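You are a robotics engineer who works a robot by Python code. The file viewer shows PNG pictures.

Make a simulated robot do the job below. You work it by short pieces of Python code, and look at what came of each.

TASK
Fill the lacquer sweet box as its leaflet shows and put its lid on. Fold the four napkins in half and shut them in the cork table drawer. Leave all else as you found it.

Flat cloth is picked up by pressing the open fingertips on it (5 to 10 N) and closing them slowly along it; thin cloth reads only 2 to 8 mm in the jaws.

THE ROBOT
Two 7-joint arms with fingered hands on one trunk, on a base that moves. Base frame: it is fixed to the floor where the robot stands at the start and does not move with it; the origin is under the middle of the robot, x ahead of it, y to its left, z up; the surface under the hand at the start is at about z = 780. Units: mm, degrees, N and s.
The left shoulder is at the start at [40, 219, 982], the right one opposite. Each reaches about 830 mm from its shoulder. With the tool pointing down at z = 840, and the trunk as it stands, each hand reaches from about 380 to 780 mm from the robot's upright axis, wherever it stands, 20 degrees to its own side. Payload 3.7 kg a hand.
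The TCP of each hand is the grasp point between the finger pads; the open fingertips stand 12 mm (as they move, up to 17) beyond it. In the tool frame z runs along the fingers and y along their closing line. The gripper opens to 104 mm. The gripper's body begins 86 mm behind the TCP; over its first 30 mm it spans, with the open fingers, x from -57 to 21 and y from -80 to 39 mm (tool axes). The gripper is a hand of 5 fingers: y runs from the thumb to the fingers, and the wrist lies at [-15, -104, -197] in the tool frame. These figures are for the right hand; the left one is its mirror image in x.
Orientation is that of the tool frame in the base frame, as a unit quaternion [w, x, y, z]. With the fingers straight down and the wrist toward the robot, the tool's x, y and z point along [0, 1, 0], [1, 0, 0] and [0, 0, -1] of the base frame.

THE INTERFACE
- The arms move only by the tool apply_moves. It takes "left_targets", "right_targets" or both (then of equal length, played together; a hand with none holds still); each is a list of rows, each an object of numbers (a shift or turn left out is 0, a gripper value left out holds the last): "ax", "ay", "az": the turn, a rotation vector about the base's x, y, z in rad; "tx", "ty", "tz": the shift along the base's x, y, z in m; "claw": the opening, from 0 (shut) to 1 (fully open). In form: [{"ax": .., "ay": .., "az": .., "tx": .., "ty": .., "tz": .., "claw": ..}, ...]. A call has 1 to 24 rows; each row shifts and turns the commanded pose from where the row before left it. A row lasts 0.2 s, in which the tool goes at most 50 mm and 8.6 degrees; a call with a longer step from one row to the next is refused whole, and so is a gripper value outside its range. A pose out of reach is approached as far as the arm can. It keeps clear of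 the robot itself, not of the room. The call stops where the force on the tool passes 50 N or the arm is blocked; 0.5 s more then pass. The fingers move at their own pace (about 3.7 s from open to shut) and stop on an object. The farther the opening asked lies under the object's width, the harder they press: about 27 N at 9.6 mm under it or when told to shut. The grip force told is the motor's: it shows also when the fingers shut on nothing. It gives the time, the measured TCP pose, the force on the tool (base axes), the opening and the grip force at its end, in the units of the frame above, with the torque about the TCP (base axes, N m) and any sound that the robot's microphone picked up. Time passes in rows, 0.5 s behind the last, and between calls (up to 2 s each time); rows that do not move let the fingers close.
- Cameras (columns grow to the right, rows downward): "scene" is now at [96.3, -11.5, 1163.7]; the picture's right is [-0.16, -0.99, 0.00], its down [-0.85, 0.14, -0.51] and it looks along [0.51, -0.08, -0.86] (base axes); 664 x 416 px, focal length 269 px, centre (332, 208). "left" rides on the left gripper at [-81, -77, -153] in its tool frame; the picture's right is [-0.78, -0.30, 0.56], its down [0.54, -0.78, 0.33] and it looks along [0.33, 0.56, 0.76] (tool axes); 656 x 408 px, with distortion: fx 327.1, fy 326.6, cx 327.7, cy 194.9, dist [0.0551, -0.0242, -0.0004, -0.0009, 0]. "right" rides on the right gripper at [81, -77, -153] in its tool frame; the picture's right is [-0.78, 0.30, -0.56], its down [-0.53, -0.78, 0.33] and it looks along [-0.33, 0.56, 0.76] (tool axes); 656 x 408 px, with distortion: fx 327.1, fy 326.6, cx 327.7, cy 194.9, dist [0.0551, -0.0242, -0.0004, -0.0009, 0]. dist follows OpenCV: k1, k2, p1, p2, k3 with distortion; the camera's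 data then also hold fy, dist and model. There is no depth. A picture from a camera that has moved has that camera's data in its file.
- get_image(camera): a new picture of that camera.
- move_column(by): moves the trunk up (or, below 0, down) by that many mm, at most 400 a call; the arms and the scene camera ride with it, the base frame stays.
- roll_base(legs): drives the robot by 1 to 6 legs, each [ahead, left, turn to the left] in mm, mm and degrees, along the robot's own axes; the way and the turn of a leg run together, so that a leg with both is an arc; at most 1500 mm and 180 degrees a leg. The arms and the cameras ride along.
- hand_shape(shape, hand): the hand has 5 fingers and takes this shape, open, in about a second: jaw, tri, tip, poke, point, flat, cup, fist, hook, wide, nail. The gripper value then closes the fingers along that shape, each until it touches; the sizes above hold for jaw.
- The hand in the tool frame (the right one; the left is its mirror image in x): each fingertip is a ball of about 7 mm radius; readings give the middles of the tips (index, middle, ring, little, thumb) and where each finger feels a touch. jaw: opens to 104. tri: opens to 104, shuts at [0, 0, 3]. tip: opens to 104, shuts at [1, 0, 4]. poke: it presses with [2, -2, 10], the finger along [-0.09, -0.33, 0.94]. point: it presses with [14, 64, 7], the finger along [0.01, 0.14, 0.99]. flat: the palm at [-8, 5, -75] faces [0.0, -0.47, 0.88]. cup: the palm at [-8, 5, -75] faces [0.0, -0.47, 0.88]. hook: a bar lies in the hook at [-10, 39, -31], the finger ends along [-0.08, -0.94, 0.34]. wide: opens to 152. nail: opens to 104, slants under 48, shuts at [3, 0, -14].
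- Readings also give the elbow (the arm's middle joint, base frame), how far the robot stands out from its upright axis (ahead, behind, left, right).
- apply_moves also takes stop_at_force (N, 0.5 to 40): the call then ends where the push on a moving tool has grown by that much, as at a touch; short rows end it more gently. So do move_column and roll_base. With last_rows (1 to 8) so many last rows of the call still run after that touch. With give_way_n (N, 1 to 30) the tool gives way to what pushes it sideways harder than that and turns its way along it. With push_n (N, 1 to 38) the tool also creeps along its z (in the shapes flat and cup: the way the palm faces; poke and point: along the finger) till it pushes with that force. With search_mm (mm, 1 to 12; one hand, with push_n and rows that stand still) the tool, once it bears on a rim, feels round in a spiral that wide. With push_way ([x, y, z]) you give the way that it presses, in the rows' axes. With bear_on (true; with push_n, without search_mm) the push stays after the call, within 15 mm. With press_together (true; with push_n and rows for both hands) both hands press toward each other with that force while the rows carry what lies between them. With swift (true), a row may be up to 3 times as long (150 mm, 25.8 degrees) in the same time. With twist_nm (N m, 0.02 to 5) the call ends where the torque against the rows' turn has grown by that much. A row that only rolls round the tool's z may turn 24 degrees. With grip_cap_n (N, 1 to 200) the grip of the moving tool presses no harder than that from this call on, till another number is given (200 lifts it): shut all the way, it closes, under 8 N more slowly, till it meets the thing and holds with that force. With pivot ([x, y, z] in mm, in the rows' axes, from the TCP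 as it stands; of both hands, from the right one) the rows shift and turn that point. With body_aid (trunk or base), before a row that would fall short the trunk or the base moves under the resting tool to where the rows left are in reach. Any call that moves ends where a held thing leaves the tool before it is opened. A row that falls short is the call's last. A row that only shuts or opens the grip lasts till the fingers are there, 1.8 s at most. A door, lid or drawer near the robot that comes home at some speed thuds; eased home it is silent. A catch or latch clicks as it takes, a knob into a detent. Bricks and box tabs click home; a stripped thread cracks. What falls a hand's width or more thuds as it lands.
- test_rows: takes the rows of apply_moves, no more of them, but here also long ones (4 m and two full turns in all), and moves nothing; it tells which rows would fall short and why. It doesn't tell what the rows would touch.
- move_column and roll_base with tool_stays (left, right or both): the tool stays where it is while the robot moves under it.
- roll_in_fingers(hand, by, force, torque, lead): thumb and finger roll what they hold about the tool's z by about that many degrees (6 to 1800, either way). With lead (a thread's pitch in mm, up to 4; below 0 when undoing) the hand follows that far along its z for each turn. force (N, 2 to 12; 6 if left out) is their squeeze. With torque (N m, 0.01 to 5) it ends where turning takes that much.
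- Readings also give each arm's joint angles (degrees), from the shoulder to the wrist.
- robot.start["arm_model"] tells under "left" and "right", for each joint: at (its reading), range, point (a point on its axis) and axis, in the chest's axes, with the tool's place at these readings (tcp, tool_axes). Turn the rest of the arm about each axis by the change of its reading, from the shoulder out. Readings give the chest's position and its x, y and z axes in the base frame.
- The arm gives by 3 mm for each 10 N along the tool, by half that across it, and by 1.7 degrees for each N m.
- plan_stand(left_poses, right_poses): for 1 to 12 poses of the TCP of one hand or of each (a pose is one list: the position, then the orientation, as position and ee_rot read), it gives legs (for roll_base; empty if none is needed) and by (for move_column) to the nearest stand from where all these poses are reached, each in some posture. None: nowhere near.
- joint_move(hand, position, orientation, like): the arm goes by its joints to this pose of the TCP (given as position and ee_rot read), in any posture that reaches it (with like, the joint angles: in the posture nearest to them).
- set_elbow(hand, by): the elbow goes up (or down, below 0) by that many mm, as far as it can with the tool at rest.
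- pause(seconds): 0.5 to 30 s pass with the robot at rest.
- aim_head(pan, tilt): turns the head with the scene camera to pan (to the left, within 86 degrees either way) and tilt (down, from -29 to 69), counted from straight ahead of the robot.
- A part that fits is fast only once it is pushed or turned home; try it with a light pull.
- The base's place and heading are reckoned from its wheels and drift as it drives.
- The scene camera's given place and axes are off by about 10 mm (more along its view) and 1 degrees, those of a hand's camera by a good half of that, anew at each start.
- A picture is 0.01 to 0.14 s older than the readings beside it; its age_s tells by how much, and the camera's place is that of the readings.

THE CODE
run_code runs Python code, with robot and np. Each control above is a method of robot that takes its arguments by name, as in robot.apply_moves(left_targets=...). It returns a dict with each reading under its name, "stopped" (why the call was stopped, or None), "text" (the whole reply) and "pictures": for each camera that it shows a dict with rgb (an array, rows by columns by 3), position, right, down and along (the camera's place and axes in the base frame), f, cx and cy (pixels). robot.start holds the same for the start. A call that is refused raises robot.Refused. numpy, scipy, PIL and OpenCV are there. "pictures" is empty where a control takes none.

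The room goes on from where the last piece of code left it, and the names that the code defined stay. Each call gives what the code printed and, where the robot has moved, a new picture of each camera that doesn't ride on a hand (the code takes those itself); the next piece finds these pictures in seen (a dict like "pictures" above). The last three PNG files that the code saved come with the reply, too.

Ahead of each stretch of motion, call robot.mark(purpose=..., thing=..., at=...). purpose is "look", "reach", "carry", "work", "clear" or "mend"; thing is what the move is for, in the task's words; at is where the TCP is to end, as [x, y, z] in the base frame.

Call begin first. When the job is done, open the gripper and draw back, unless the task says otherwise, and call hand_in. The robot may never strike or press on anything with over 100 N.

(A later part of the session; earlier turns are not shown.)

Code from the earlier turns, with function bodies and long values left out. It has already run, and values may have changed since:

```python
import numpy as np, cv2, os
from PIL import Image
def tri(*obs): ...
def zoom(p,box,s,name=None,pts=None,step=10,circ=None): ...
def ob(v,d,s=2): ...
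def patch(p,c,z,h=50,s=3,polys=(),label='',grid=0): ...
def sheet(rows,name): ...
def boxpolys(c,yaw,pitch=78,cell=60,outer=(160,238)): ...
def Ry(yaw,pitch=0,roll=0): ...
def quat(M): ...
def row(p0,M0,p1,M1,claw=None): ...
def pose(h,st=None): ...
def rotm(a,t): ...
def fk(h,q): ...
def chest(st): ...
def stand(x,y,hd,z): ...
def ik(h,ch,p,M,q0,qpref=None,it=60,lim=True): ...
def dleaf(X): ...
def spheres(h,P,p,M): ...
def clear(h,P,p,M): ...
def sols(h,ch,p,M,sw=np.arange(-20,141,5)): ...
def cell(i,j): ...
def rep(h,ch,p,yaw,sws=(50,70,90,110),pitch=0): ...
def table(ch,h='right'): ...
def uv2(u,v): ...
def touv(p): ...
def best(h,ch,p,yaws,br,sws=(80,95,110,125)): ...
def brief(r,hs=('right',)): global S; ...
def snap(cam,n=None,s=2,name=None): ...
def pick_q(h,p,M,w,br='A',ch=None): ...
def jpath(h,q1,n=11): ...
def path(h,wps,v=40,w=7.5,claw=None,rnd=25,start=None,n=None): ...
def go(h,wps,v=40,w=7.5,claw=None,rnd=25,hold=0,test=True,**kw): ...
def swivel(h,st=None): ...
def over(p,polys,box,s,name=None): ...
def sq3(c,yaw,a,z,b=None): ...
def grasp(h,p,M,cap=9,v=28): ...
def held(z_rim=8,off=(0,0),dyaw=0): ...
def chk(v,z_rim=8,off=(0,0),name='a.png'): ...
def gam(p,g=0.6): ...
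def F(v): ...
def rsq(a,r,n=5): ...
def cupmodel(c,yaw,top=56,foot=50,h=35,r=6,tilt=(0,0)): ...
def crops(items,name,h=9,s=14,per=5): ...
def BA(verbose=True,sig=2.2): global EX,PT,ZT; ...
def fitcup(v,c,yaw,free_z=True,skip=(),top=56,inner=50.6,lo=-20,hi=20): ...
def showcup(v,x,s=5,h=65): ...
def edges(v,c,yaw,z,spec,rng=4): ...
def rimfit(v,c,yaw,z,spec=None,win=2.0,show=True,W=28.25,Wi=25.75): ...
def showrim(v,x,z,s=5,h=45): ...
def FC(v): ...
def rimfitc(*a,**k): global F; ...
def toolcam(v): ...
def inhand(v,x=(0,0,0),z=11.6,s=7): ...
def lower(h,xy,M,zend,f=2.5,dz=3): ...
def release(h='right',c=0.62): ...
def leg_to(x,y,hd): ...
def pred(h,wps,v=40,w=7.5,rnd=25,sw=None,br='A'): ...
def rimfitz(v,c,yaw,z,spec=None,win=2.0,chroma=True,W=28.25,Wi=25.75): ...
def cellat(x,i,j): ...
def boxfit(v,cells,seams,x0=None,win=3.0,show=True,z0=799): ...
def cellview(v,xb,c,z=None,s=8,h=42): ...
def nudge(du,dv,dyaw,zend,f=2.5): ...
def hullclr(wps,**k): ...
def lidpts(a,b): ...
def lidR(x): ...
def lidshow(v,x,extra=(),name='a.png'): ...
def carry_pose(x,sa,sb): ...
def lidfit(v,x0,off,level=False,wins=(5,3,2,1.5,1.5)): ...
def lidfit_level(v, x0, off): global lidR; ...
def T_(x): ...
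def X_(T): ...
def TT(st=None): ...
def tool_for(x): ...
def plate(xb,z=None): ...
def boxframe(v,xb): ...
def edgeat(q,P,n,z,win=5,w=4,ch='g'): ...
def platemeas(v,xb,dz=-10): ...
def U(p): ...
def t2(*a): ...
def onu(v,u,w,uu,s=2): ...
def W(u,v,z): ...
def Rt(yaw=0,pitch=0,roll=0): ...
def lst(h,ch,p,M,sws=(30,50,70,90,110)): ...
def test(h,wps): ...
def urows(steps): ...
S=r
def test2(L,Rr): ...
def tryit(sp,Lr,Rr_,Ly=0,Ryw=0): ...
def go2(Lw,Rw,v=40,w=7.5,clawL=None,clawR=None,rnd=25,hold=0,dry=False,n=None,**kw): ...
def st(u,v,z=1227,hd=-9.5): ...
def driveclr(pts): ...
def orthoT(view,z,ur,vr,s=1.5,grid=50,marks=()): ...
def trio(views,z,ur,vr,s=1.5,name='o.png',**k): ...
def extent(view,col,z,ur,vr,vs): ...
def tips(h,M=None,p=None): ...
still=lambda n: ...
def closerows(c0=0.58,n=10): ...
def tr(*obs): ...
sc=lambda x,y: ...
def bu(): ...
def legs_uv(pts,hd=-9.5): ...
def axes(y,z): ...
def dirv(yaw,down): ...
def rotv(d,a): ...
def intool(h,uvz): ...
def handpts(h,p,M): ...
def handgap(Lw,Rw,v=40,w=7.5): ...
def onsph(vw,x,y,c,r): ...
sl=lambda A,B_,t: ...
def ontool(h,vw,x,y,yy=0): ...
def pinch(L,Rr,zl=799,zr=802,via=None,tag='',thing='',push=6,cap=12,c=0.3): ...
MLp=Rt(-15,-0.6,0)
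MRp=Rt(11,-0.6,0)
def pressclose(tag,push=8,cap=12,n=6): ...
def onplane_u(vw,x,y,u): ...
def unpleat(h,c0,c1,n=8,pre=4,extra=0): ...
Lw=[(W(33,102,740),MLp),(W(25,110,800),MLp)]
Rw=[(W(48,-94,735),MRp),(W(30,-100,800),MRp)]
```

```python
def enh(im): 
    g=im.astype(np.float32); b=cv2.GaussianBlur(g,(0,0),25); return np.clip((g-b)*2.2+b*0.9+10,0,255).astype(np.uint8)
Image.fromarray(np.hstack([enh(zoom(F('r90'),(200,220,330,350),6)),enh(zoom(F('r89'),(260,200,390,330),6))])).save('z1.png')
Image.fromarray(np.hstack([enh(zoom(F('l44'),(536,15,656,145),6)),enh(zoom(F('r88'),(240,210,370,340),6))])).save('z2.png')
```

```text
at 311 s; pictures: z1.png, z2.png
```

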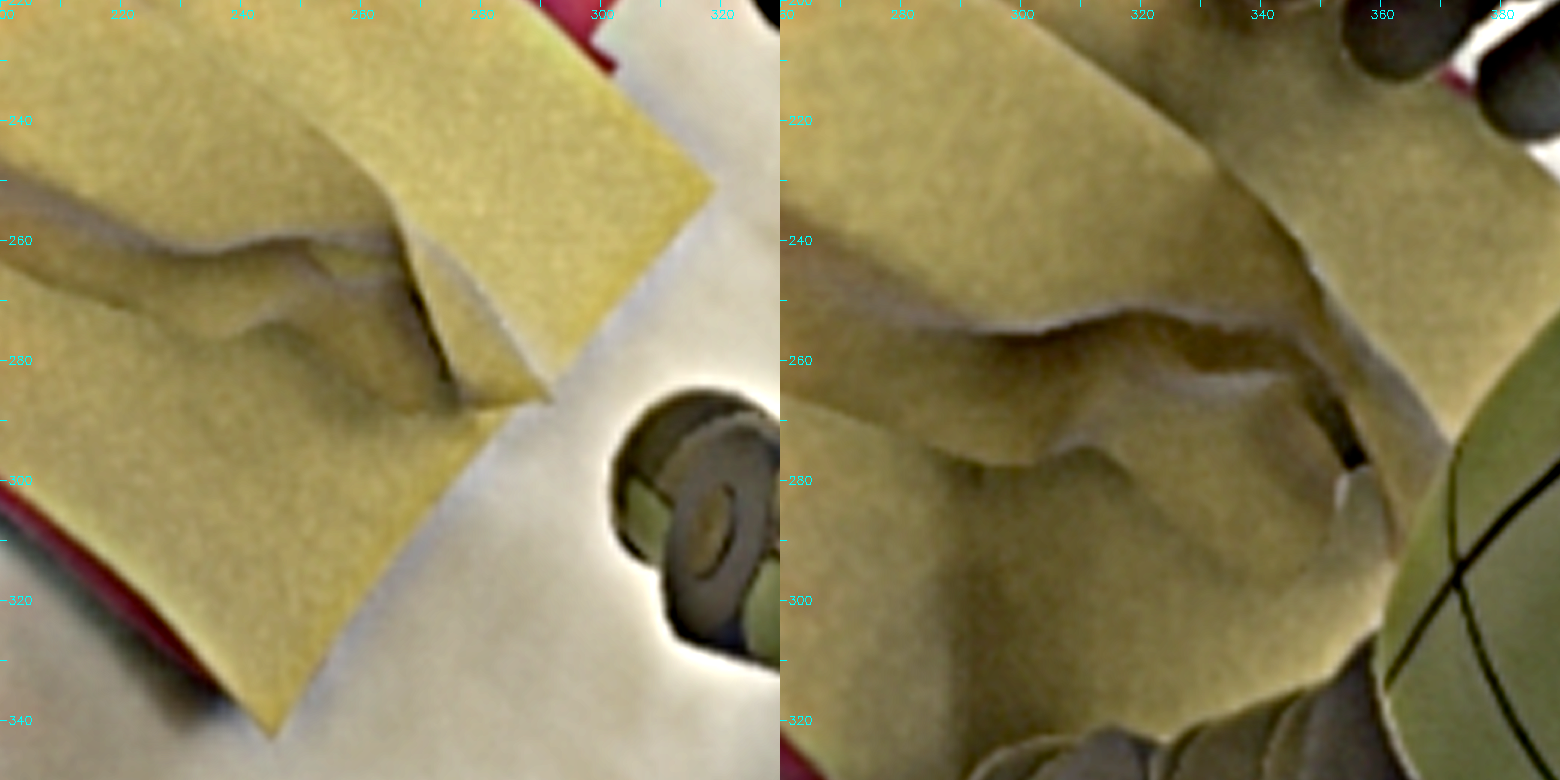

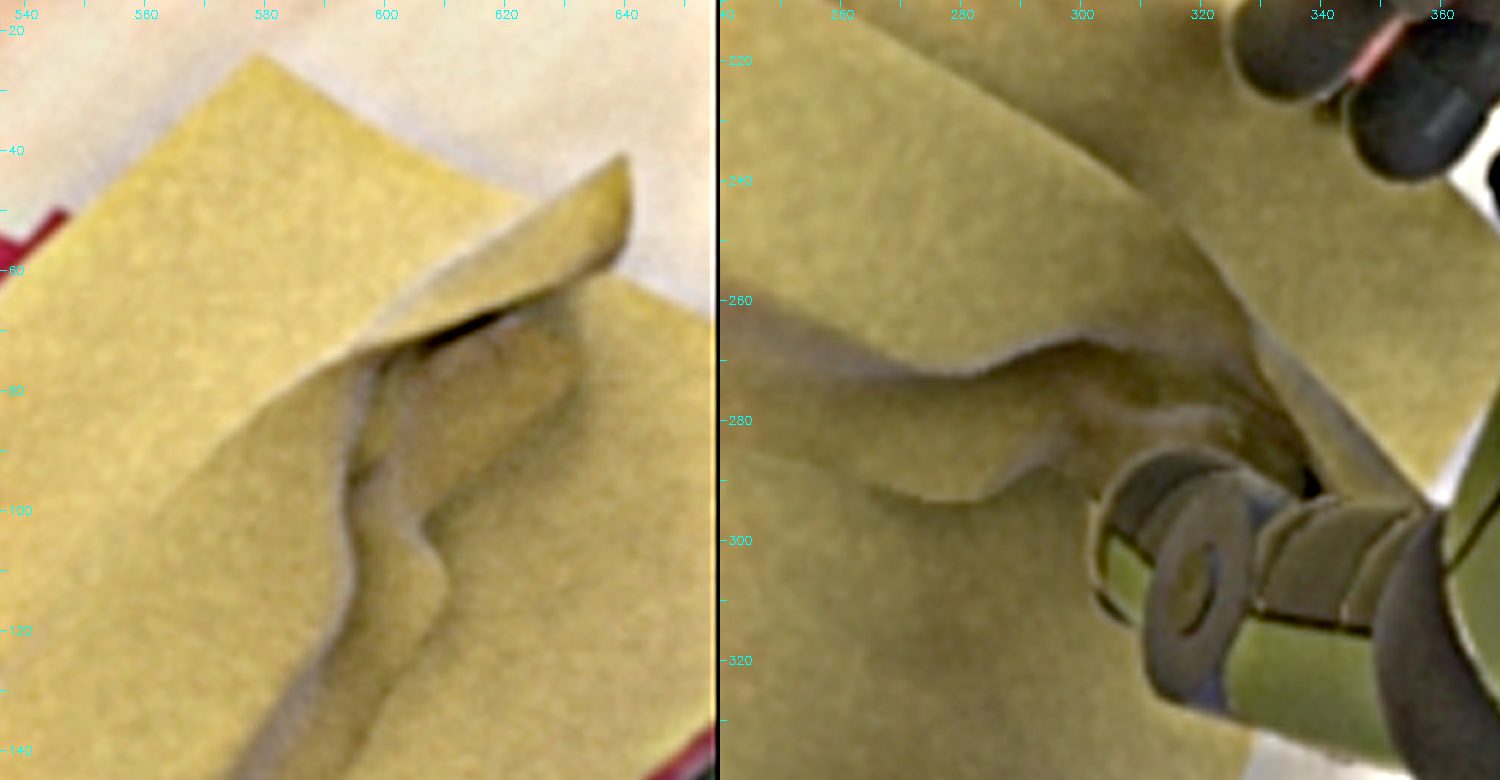

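```python
robot.mark(purpose='mend',thing='yellow napkin (rolled corner)',at=W(47,-112,697).tolist())
Mc=Rt(0,-0.6,0)
go('right',[(W(46,-112,740),Mc),(W(47,-112,697),Mc)],v=18,claw=0.22,rnd=10)
snap('right','r91',0); snap('left','l45',0)
Image.fromarray(np.hstack([enh(zoom(F('r91'),(250,190,400,340),5)),enh(zoom(F('l45'),(506,0,656,150),5))])).save('z1.png')
```

```text
t 312.5 stopped: None
right [  27.1 -118.   696.7] ypr [-9.1 -0.7 -0.1] F [-0.1, -0.2, -0.1] T [0.04, -0.03, 0.03] w 21.8 g 0.1 
   q [25.4, 34.9, -67.5, 93.5, 1.1, -57.2, 71.4] elb [-282.0, -309.1, 988.1] clr 120/2
   right joints allow a turn about the tool's z of : [160.0, -50.0]
   base [-386.9, 100.1, -8.5] chest [-383.1, 96.0, 1228.1]
at 312 s; pictures: scene, z1.png
```

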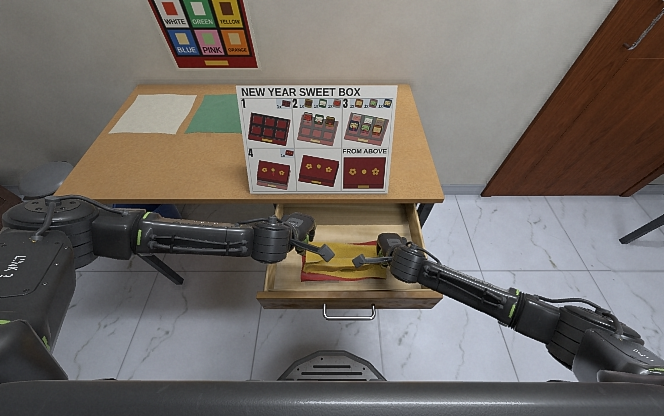

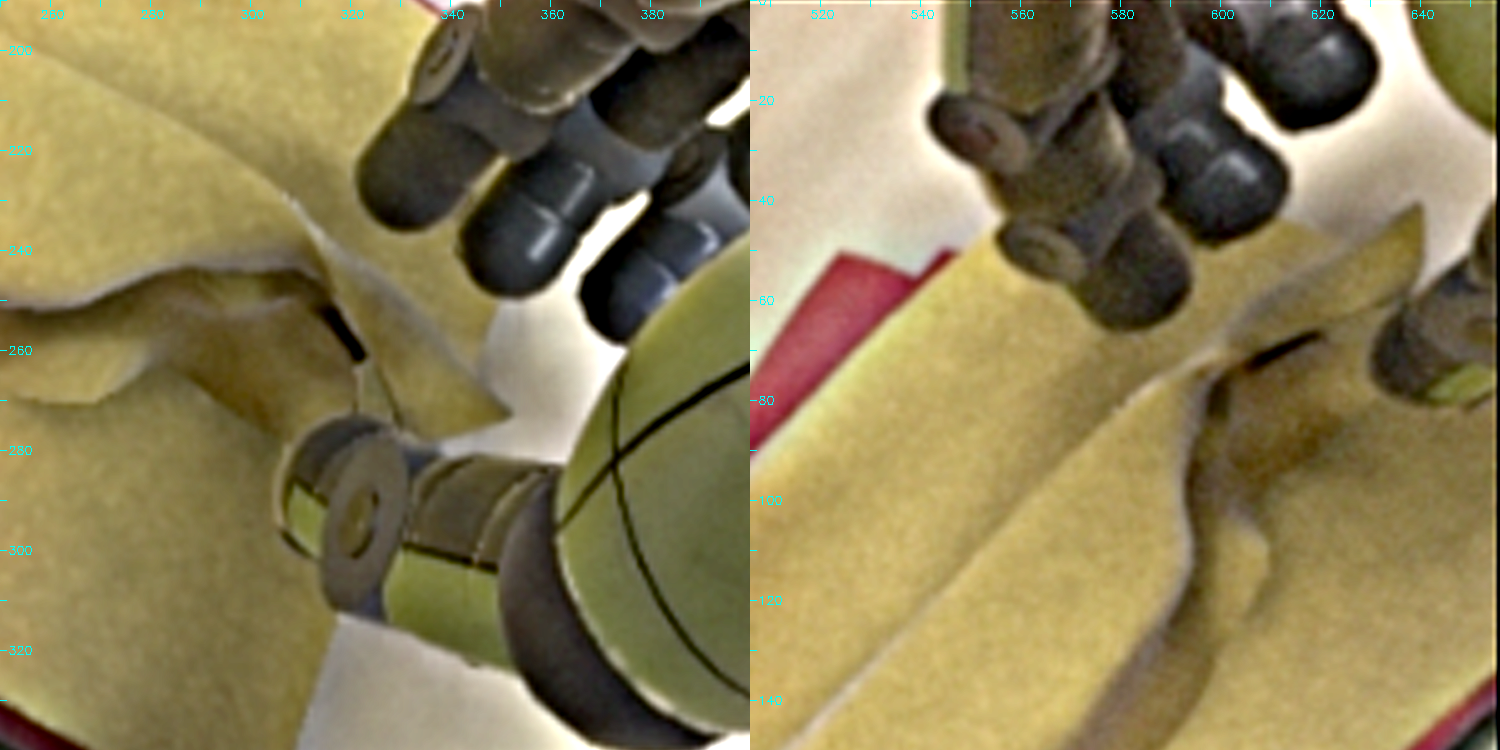

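```python
def trx(*obs):
    X,e=tri(*[(F(v),x,y) for v,x,y in obs]); return np.r_[touv(X),X[2]].round(1),e,(pose('right')[1].T@(X-pose('right')[0])).round(1)
print('crest tip',trx(('r90',291.5,286.5),('r91',352.5,272.5)))
print('crest inner',trx(('r90',266,257),('r91',313,236),('r89',349,246)))
print('gap',trx(('r90',274,283),('r91',322,262),('r89',357,278)))
print('fold corner/red',trx(('r90',305,216.5),('r89',0,0)) if False else '')
print('bottom corner',trx(('r90',245.5,343),('r89',306,389)))
print('knee',trx(('r90',246,273.5),('r91',285,263),('r89',310,274.5)))
```

```text
crest tip (array([  42.2, -125.4,  700.2]), [0.0, 0.0], array([-13.4,  -4. ,  -3.5]))
crest inner (array([ 45.1, -91. , 706. ]), [0.5, 0.8, 1.3], array([20.9, -0.8, -9.4]))
gap (array([  42. , -111.6,  690.2]), [4.0, 1.6, 2.6], array([ 0.4, -4.3,  6.5]))
fold corner/red 
bottom corner (array([  -4.2, -134.9,  650. ]), [2.1, 2.1], array([-22.5, -51.2,  46.2]))
knee (array([ 35.9, -93.5, 674.7]), [0.4, 2.0, 1.6], array([ 18.6, -10.4,  21.8]))
at 312 s; pictures: none, as the robot has not moved
```

```python
r=brief(robot.apply_moves(right_targets=[dict(claw=0.0)]+still(2),grip_cap_n=10),('right',))
go('right',[(W(42,-110,730),Mc),(W(25,-106,758),Mc)],v=12,rnd=10,hold=2)
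snap('right','r92',2,'right.png'); snap('left','l46',2,'left.png'); print(S['right_fingertips'])
```

```text
t 314.4 stopped: None
right [  27.3 -118.1  697. ] ypr [-9.1 -0.7 -0.1] F [0.0, -0.2, -0.1] T [0.03, -0.02, 0.03] w 0.0 g 10.4 
   q [25.4, 34.9, -67.5, 93.6, 1.1, -57.2, 71.4] elb [-282.0, -309.1, 988.1] clr 120/2
   left_mean force : [-0.17, 0.19, 0.34]
   right_mean force : [-0.04, -0.14, -0.05]
   right joints allow a turn about the tool's z of : [160.0, -50.0]
   base [-386.9, 100.1, -8.5] chest [-383.0, 96.0, 1228.1]
t 316.3 stopped: None
right [   7.9 -109.   757.8] ypr [-9.7 -0.5 -0.1] F [-0.2, -0.1, -0.3] T [0.03, -0.07, 0.01] w 0.0 g 10.1 
   q [25.4, 38.9, -65.3, 108.4, 3.7, -68.8, 70.3] elb [-288.9, -327.0, 999.1] clr 146/2
   left_mean force : [-0.21, 0.19, 0.3]
   right_mean force : [-0.17, -0.11, -0.24]
   right joints allow a turn about the tool's z of : [90.0, -60.0]
   base [-386.9, 100.1, -8.5] chest [-383.1, 96.0, 1228.1]
[[7.7, 5.7, 5.8], [-11.7, 3.1, 4.0], [-28.4, 0.4, 0.2], [-42.6, 1.9, -11.9], [0.3, -6.1, 4.2]]
at 316 s; pictures: scene, right.png, left.png
```

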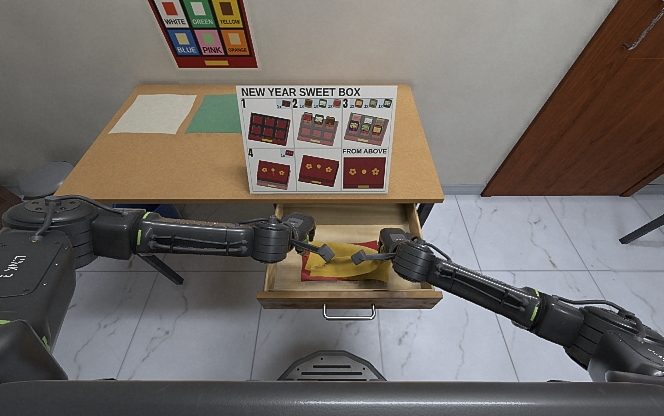

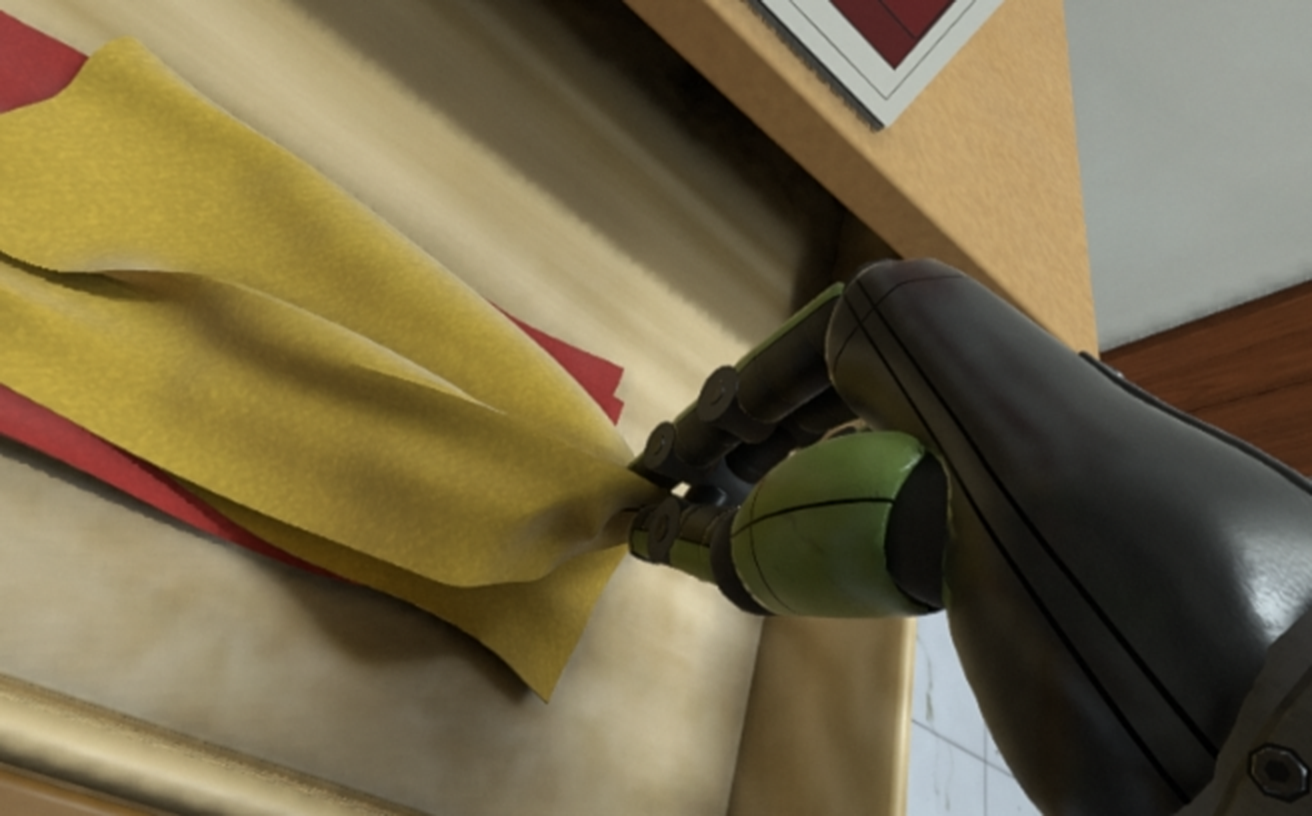

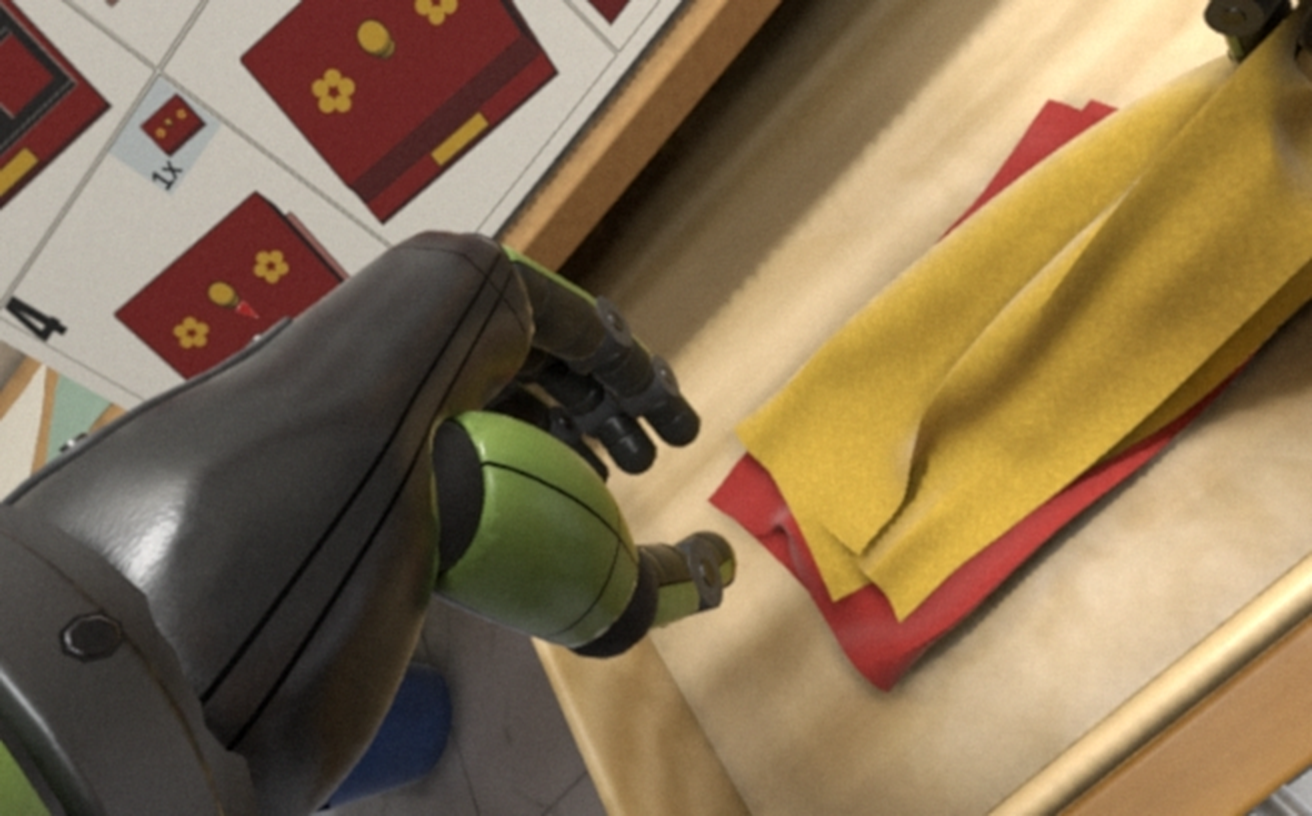

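```python
snap('scene','s49',0)
Image.fromarray(np.hstack([enh(zoom(F('r92'),(210,210,360,360),5)),enh(zoom(F('s49'),(350,230,410,290),12.5))])).save('z1.png')
trio(['l46','s49','r92'],676,(-80,160),(-170,170),1.6,name='z2.png')
```

```text
at 316 s; pictures: z1.png, z2.png
```

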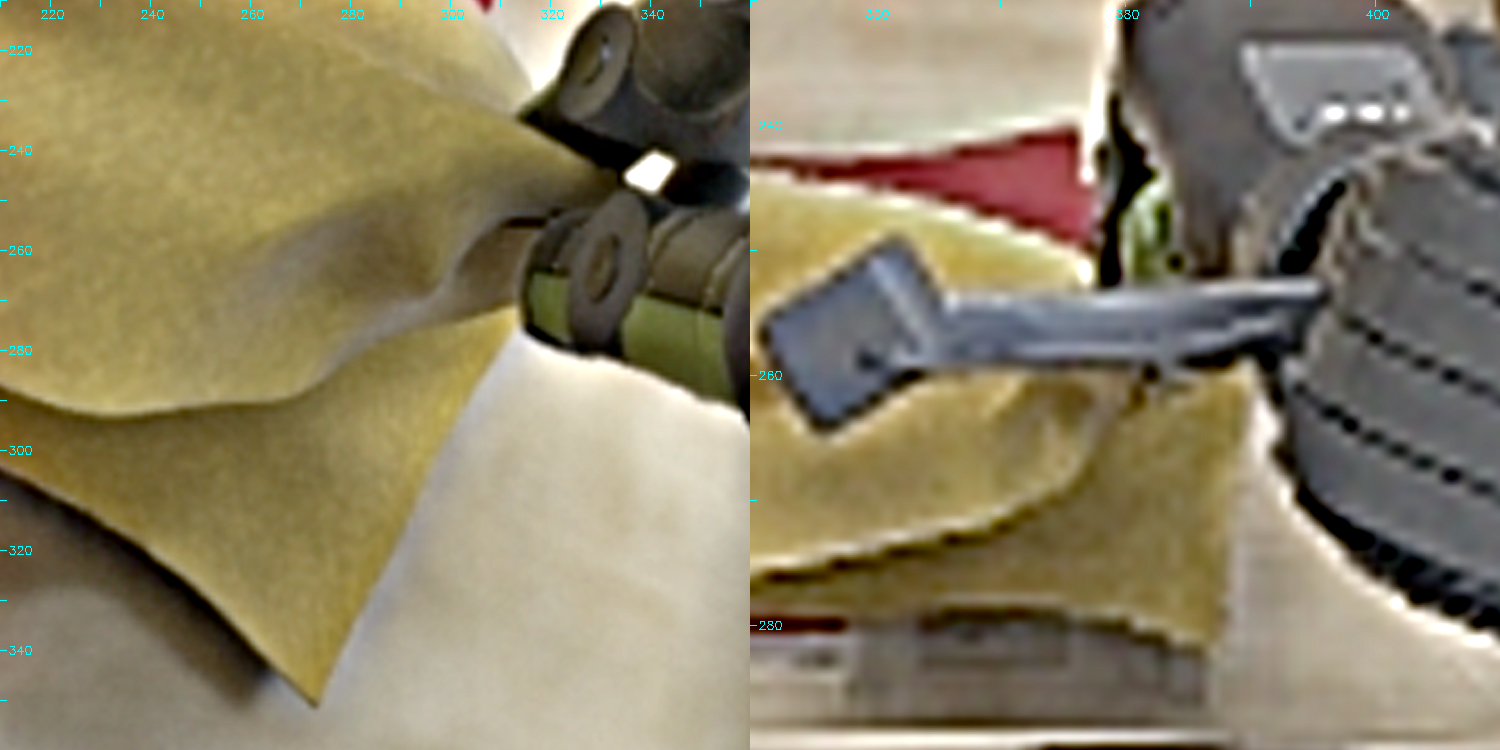

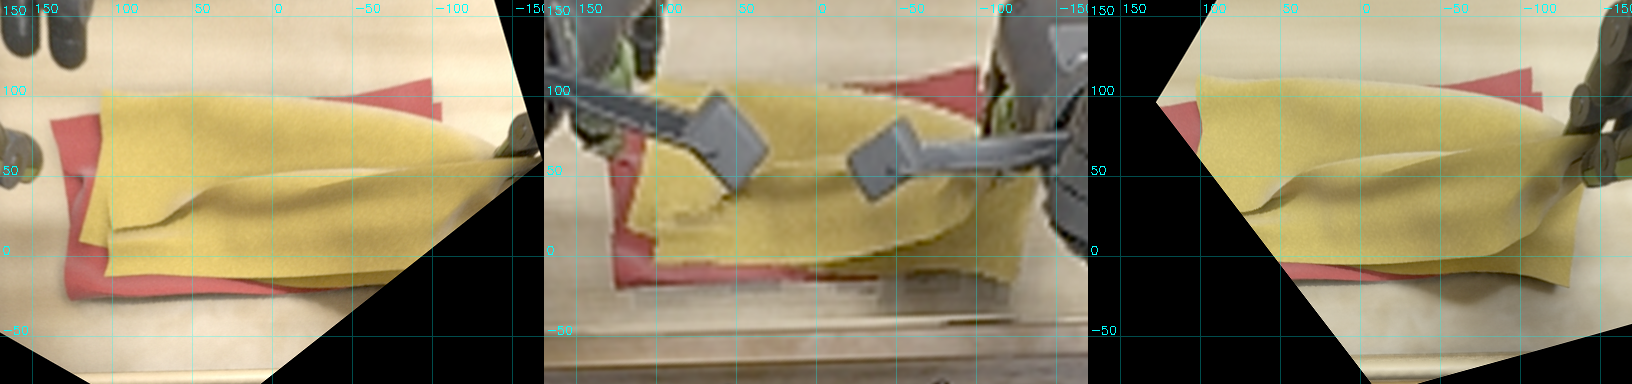

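```python
go('right',[(W(-8,-109,742),Mc),(W(-4,-110,724),Mc),(W(18,-111,712),Mc),(W(34,-112,702),Mc),(W(42,-112,694),Mc)],v=9,rnd=6,hold=1)
snap('right','r93',2,'right.png'); snap('left','l47',0); snap('scene','s50',0)
trio(['l47','s50','r93'],676,(-80,160),(-170,170),1.6,name='z2.png')
```

```text
t 319.4 stopped: None
right [  22.5 -117.   694.6] ypr [-9.7 -0.5  0.4] F [0.0, -0.1, 0.0] T [0.03, -0.02, 0.02] w 0.0 g 10.1 
   q [24.2, 35.0, -66.7, 93.9, 0.4, -57.0, 71.9] elb [-287.1, -308.1, 984.9] clr 125/2
   right joints allow a turn about the tool's z of : [160.0, -50.0]
   base [-386.9, 100.1, -8.5] chest [-383.0, 96.1, 1228.4]
at 319 s; pictures: scene, right.png, z2.png
```

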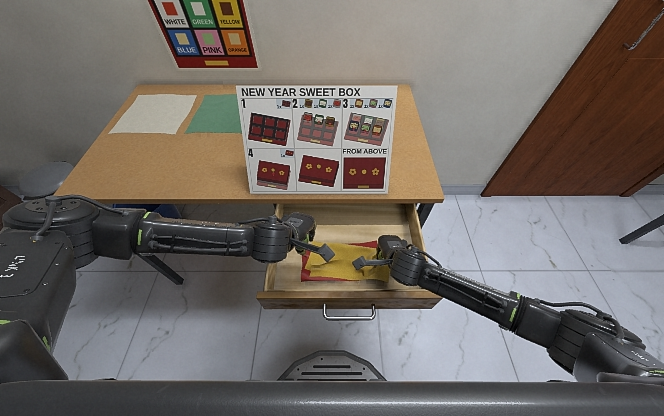

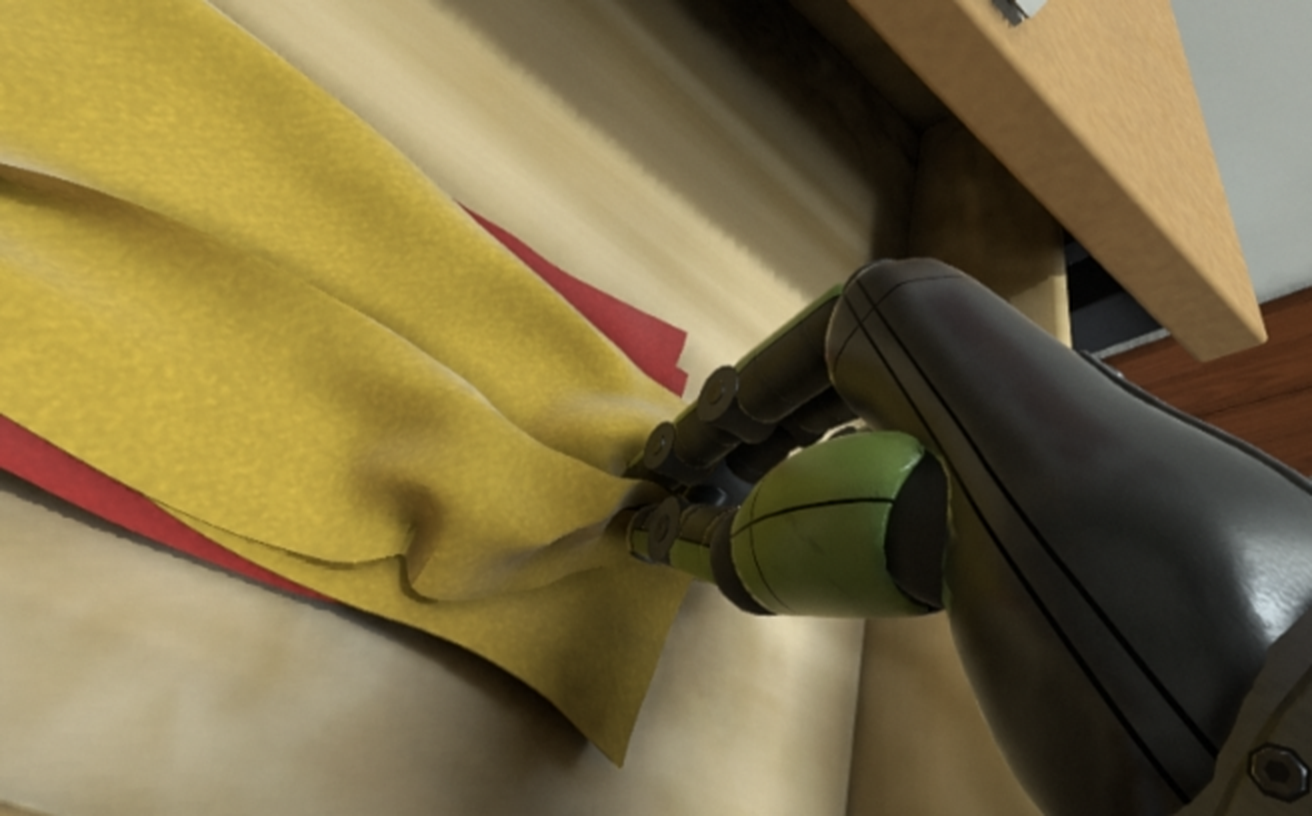

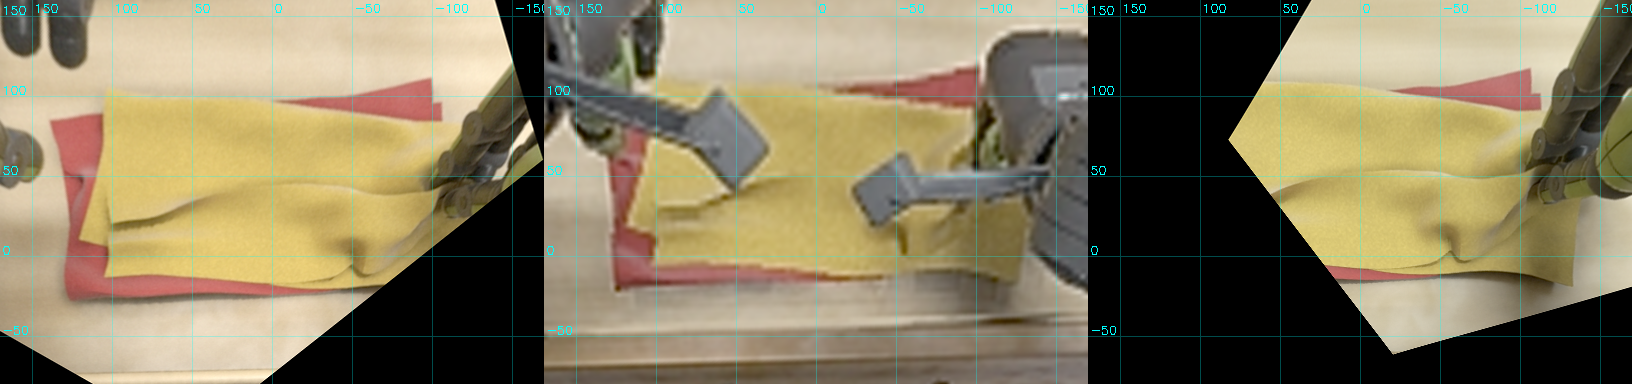

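```python
r=brief(robot.apply_moves(right_targets=[dict(claw=0.22)]),('right',))
go('right',[(W(40,-112,720),Mc),(W(30,-125,765),Mc)],v=20,rnd=6)
snap('right','r94',2,'right.png'); snap('left','l48',0); snap('scene','s51',0)
trio(['l48','s51','r94'],676,(-80,160),(-170,170),1.6,name='z2.png')
Image.fromarray(np.hstack([enh(zoom(F('r94'),(150,190,320,360),4.5)),enh(zoom(F('l48'),(486,10,656,180),4.5))])).save('z1.png')
```

```text
t 320.5 stopped: None
right [  22.4 -116.9  694.9] ypr [-9.7 -0.5  0.4] F [-0.1, -0.2, -0.2] T [0.02, -0.03, 0.02] w 25.2 g 0.1 
   q [24.2, 35.0, -66.7, 94.0, 0.3, -57.1, 72.0] elb [-287.1, -308.1, 984.9] clr 125/2
   left_mean force : [-0.41, -0.01, 0.65]
   right_mean force : [-0.03, -0.16, -0.09]
   right joints allow a turn about the tool's z of : [160.0, -50.0]
   base [-386.9, 100.1, -8.5] chest [-383.1, 96.0, 1228.4]
t 322.0 stopped: None
right [   9.3 -128.5  765. ] ypr [-9.5 -1.1 -0.1] F [0.0, -0.1, -0.2] T [0.02, -0.03, 0.0] w 25.2 g 0.1 
   q [26.3, 42.3, -65.3, 109.4, 5.3, -66.8, 70.5] elb [-292.9, -341.1, 1012.0] clr 145/2
   right joints allow a turn about the tool's z of : [90.0, -60.0]
   base [-386.9, 100.1, -8.5] chest [-383.2, 95.9, 1228.9]
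at 322 s; pictures: scene, right.png, z2.png, z1.png
```

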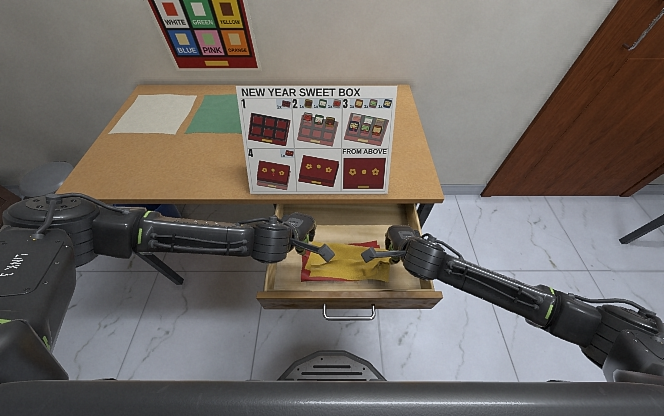

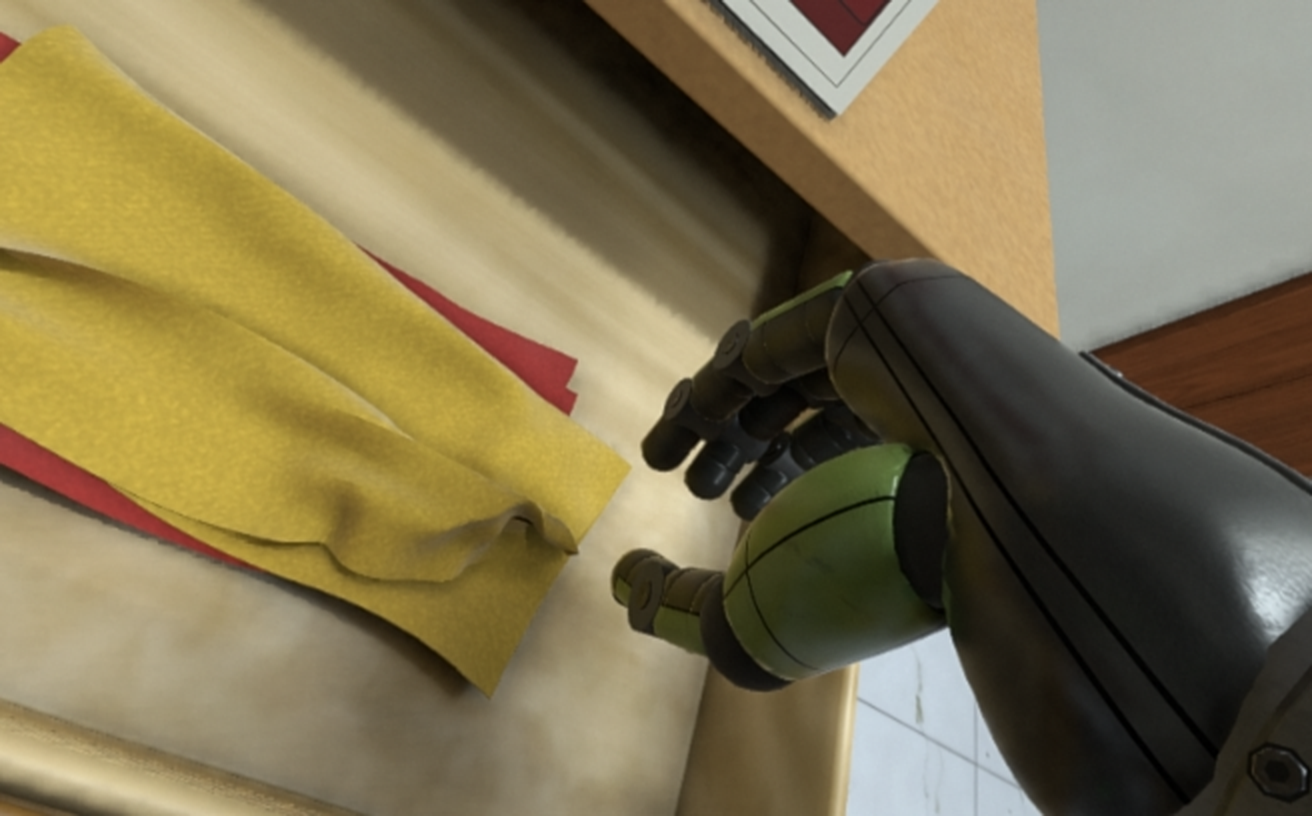

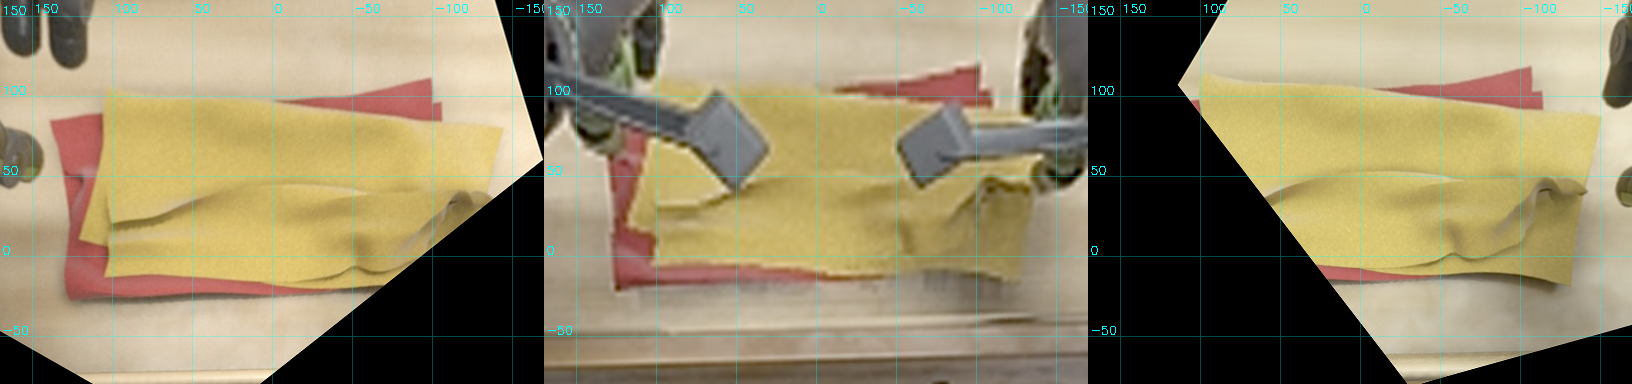

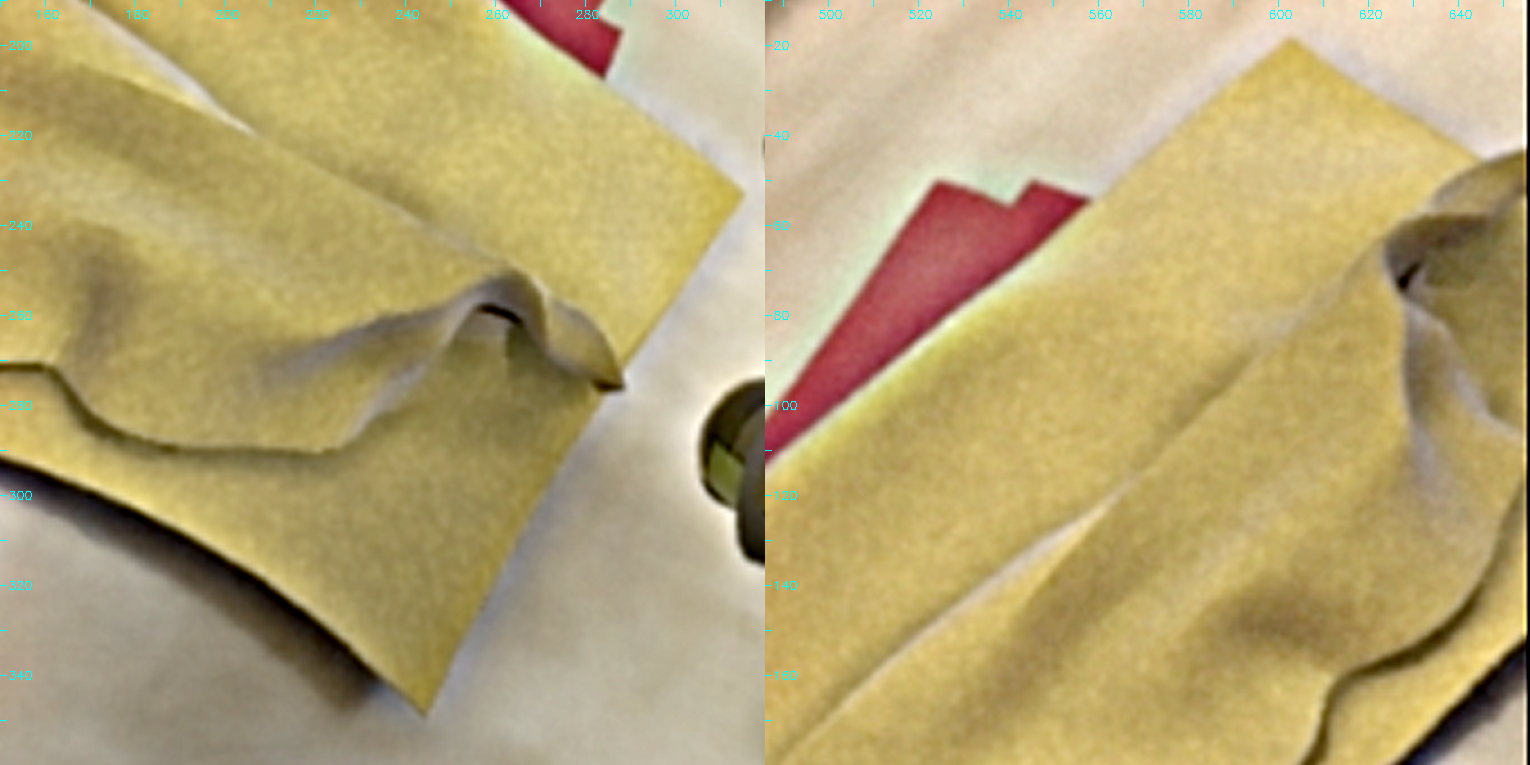

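```python
go('right',[(W(46,-80,722),Mc)],v=20,claw=0.27)
snap('right','r95',2,'right.png')
Image.fromarray(np.hstack([enh(zoom(F('r94'),(130,180,320,360),4.3)),enh(zoom(F('r95'),(220,180,410,360),4.3))])).save('z1.png')
```

```text
t 323.3 stopped: None
right [ 32.9 -85.8 721.9] ypr [-9.5 -0.4 -0. ] F [0.0, -0.3, -0.2] T [0.05, -0.03, 0.02] w 28.6 g 0.1 
   q [27.6, 31.8, -68.2, 97.0, 1.9, -64.4, 71.5] elb [-266.9, -295.9, 984.0] clr 120/2
   right joints allow a turn about the tool's z of : [160.0, -60.0]
   base [-386.9, 100.1, -8.5] chest [-382.9, 96.5, 1227.8]
at 323 s; pictures: scene, right.png, z1.png
```

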